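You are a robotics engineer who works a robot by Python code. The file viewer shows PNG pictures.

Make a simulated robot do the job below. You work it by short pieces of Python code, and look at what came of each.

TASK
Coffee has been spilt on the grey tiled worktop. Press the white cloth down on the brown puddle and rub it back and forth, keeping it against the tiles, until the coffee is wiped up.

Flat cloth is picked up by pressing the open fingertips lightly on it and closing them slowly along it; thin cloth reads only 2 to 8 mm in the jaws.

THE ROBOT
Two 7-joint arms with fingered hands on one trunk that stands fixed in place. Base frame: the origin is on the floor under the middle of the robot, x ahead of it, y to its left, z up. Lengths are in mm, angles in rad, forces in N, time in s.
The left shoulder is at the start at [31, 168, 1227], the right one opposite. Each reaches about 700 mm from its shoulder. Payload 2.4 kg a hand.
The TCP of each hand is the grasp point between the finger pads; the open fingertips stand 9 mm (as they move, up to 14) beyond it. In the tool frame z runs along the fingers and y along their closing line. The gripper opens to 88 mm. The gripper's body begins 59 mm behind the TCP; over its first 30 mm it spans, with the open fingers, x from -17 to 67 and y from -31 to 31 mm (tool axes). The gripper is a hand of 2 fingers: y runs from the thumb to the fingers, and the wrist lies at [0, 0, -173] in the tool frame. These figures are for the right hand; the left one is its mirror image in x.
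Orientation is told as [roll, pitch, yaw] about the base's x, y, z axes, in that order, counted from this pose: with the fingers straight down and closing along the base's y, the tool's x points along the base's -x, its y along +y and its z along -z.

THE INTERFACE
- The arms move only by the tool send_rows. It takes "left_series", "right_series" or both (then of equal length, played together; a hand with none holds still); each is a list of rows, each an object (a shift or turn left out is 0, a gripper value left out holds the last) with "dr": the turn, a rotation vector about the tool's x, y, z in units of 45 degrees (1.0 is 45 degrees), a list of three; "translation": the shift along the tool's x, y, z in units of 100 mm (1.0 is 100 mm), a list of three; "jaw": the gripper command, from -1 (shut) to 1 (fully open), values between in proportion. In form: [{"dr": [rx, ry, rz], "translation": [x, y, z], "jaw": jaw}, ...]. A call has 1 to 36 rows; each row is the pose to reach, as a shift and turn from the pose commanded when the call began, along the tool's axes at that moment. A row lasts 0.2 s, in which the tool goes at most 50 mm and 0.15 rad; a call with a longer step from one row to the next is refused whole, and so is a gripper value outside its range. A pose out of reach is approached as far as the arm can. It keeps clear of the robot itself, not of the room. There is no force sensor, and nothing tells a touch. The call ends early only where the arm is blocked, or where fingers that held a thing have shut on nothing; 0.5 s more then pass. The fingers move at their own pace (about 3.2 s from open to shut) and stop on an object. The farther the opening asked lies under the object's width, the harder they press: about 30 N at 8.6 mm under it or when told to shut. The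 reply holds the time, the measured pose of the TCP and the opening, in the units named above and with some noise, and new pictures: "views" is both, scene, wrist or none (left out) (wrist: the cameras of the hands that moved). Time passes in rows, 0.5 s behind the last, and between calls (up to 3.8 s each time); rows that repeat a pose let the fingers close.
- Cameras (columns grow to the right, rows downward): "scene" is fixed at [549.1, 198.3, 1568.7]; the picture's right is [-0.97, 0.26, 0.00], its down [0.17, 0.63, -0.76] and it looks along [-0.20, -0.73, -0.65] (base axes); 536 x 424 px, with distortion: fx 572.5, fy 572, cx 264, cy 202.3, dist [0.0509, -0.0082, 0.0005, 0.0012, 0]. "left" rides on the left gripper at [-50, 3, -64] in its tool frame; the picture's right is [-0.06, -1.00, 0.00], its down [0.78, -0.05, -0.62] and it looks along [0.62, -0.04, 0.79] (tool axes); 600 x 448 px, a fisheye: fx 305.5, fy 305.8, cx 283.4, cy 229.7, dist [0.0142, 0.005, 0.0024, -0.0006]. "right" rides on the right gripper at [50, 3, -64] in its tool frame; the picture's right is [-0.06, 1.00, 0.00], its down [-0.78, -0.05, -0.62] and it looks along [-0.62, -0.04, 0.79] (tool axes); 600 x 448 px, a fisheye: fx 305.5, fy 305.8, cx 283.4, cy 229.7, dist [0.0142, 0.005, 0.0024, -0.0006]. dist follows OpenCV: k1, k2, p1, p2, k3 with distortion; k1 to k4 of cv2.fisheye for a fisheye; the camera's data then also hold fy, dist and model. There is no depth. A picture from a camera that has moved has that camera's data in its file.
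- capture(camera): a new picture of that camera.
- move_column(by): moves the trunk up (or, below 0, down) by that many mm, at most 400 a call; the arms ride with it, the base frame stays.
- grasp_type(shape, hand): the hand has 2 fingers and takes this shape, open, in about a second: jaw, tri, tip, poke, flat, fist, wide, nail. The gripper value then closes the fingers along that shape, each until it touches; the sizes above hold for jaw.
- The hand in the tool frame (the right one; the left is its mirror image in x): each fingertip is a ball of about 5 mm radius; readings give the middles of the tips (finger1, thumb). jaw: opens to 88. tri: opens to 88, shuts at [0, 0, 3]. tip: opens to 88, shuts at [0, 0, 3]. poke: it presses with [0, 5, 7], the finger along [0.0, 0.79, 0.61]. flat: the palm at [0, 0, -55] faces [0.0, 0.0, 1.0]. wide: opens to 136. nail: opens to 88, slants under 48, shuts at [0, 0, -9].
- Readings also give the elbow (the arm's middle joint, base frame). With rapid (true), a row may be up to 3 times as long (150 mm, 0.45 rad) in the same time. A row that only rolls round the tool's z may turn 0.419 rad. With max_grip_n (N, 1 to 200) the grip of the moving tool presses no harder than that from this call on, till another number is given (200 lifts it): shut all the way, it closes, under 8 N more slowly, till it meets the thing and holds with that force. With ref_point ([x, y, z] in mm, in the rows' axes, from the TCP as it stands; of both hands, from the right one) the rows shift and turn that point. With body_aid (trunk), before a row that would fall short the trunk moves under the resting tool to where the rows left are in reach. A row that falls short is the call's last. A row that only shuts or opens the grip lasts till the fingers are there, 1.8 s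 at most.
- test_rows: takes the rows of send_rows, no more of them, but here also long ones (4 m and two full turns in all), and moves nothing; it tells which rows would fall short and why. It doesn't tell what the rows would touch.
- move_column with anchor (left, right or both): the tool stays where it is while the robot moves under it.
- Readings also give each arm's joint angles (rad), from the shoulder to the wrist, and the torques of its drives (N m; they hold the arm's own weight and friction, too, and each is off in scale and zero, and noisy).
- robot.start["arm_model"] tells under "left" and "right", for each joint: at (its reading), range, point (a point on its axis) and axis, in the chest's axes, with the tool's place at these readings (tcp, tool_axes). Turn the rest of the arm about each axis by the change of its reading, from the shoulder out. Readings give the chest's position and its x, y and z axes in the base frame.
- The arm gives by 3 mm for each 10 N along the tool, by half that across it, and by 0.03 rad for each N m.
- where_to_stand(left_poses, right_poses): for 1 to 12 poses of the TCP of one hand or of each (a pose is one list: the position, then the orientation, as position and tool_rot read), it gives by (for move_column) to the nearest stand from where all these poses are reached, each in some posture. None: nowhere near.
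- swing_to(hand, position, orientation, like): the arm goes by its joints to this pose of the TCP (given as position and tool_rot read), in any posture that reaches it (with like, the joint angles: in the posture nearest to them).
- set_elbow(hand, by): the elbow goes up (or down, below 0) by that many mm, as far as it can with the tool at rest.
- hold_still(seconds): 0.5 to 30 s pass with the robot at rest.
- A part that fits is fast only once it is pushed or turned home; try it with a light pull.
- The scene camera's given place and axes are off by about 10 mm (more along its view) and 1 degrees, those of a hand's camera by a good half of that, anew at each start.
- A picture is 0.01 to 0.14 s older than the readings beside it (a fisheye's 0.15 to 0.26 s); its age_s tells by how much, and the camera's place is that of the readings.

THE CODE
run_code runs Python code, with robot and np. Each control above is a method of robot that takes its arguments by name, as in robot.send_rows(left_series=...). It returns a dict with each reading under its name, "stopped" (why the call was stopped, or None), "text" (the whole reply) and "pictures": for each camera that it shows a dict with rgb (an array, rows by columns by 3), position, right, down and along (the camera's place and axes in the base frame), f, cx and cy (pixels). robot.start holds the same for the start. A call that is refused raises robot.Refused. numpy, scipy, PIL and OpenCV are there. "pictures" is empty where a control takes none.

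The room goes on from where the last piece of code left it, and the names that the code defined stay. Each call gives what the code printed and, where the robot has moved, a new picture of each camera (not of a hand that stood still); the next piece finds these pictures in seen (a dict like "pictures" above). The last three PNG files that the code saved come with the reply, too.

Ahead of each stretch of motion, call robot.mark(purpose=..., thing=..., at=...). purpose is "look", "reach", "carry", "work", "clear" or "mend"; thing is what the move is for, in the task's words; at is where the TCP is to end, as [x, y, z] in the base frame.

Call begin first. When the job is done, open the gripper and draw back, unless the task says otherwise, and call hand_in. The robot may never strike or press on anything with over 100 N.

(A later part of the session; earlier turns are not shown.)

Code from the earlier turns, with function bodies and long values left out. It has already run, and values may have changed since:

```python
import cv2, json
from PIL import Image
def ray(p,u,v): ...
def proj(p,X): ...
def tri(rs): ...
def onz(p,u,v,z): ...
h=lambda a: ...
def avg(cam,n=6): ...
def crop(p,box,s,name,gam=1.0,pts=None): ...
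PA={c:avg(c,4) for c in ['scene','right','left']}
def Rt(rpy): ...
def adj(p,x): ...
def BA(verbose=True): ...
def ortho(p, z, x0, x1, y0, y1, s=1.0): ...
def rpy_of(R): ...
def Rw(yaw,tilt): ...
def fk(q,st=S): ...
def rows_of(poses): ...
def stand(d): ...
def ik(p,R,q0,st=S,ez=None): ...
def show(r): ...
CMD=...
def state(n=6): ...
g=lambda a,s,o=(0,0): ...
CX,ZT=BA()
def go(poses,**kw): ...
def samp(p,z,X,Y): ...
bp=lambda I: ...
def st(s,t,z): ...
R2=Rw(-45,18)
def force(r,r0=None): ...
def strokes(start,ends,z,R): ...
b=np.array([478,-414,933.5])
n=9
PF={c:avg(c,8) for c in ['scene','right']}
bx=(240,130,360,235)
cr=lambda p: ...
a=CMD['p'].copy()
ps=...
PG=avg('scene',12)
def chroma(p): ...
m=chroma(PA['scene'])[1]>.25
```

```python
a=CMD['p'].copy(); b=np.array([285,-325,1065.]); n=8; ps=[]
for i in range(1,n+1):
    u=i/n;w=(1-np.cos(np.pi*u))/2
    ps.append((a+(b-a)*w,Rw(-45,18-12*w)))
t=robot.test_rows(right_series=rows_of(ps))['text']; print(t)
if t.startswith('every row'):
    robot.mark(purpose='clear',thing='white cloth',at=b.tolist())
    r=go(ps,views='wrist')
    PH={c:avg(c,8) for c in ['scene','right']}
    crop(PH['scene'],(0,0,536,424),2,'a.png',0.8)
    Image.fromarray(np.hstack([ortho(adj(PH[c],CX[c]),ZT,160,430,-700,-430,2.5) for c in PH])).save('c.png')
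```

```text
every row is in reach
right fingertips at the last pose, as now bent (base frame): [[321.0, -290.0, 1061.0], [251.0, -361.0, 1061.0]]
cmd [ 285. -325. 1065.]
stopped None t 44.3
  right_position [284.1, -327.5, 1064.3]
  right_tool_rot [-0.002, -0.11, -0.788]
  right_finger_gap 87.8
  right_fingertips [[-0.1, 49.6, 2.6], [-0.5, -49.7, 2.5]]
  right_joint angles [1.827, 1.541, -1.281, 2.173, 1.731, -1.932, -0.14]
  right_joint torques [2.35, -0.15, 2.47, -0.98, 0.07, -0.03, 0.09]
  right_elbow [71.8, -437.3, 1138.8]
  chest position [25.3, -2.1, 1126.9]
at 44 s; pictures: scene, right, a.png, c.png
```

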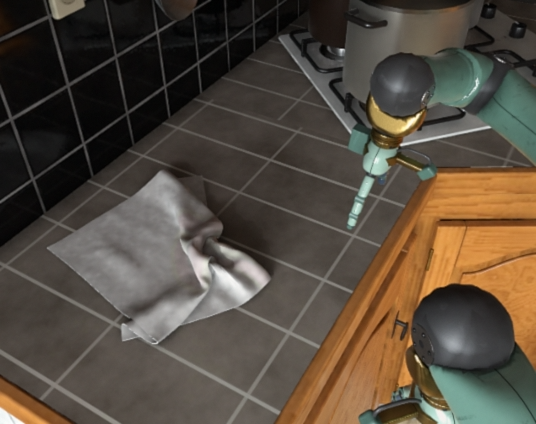

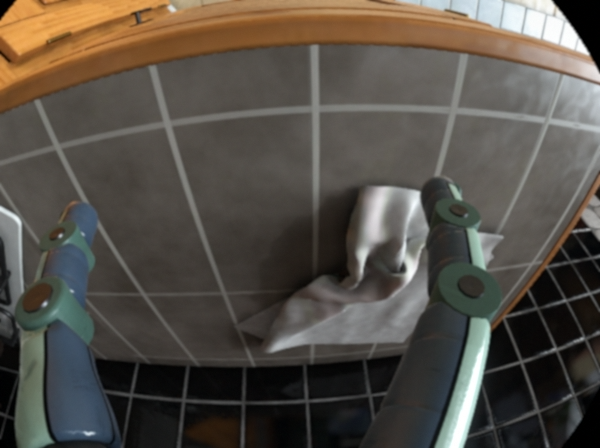

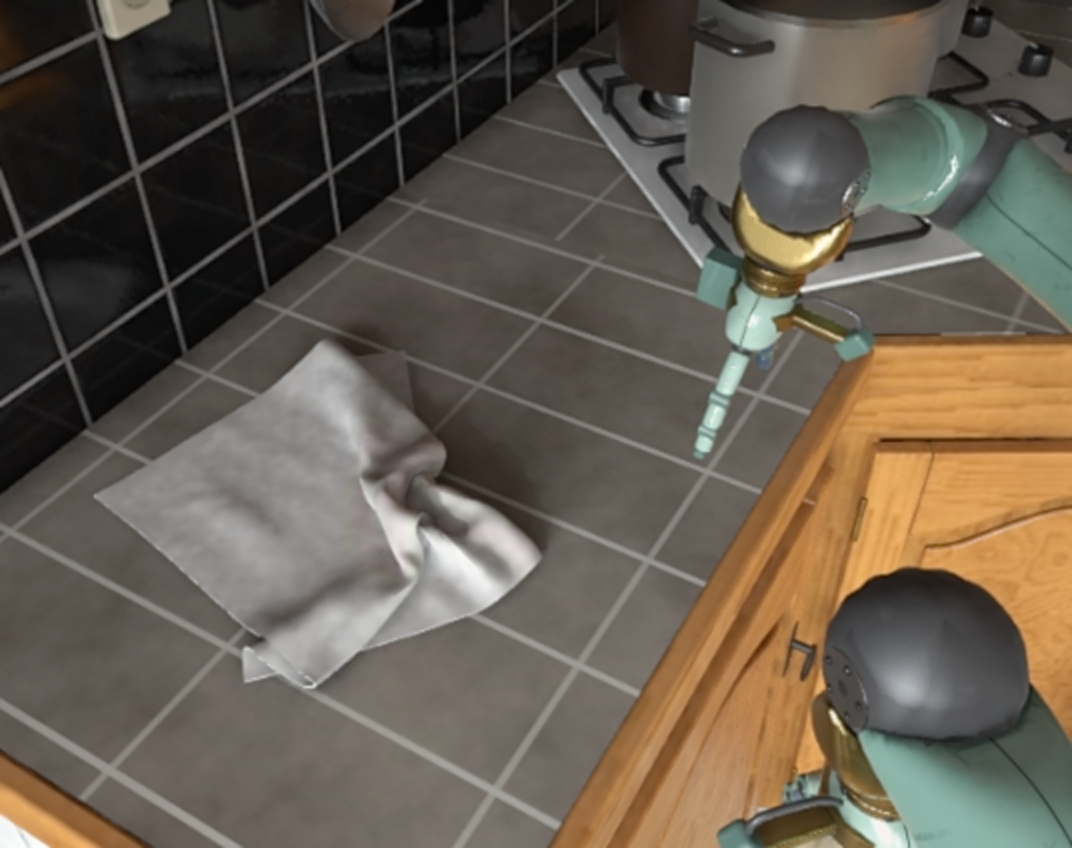

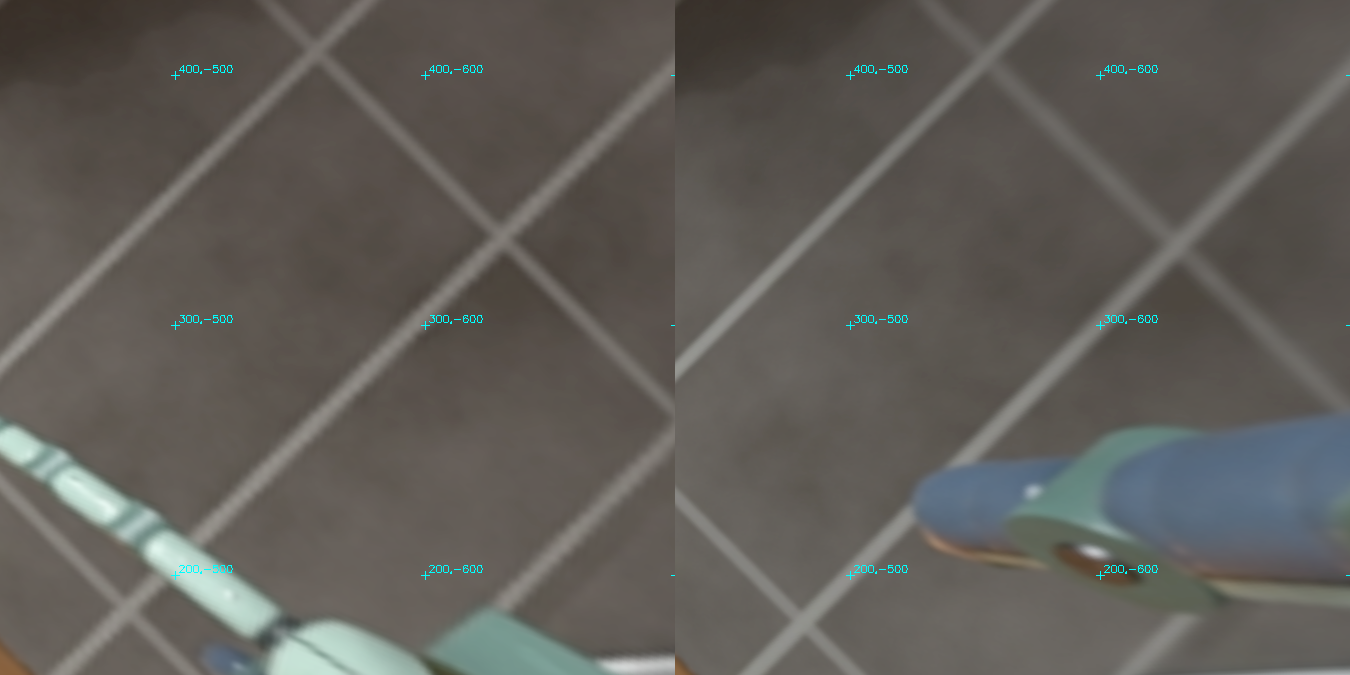

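Request:
hand_in()

```text
Handed in.
```

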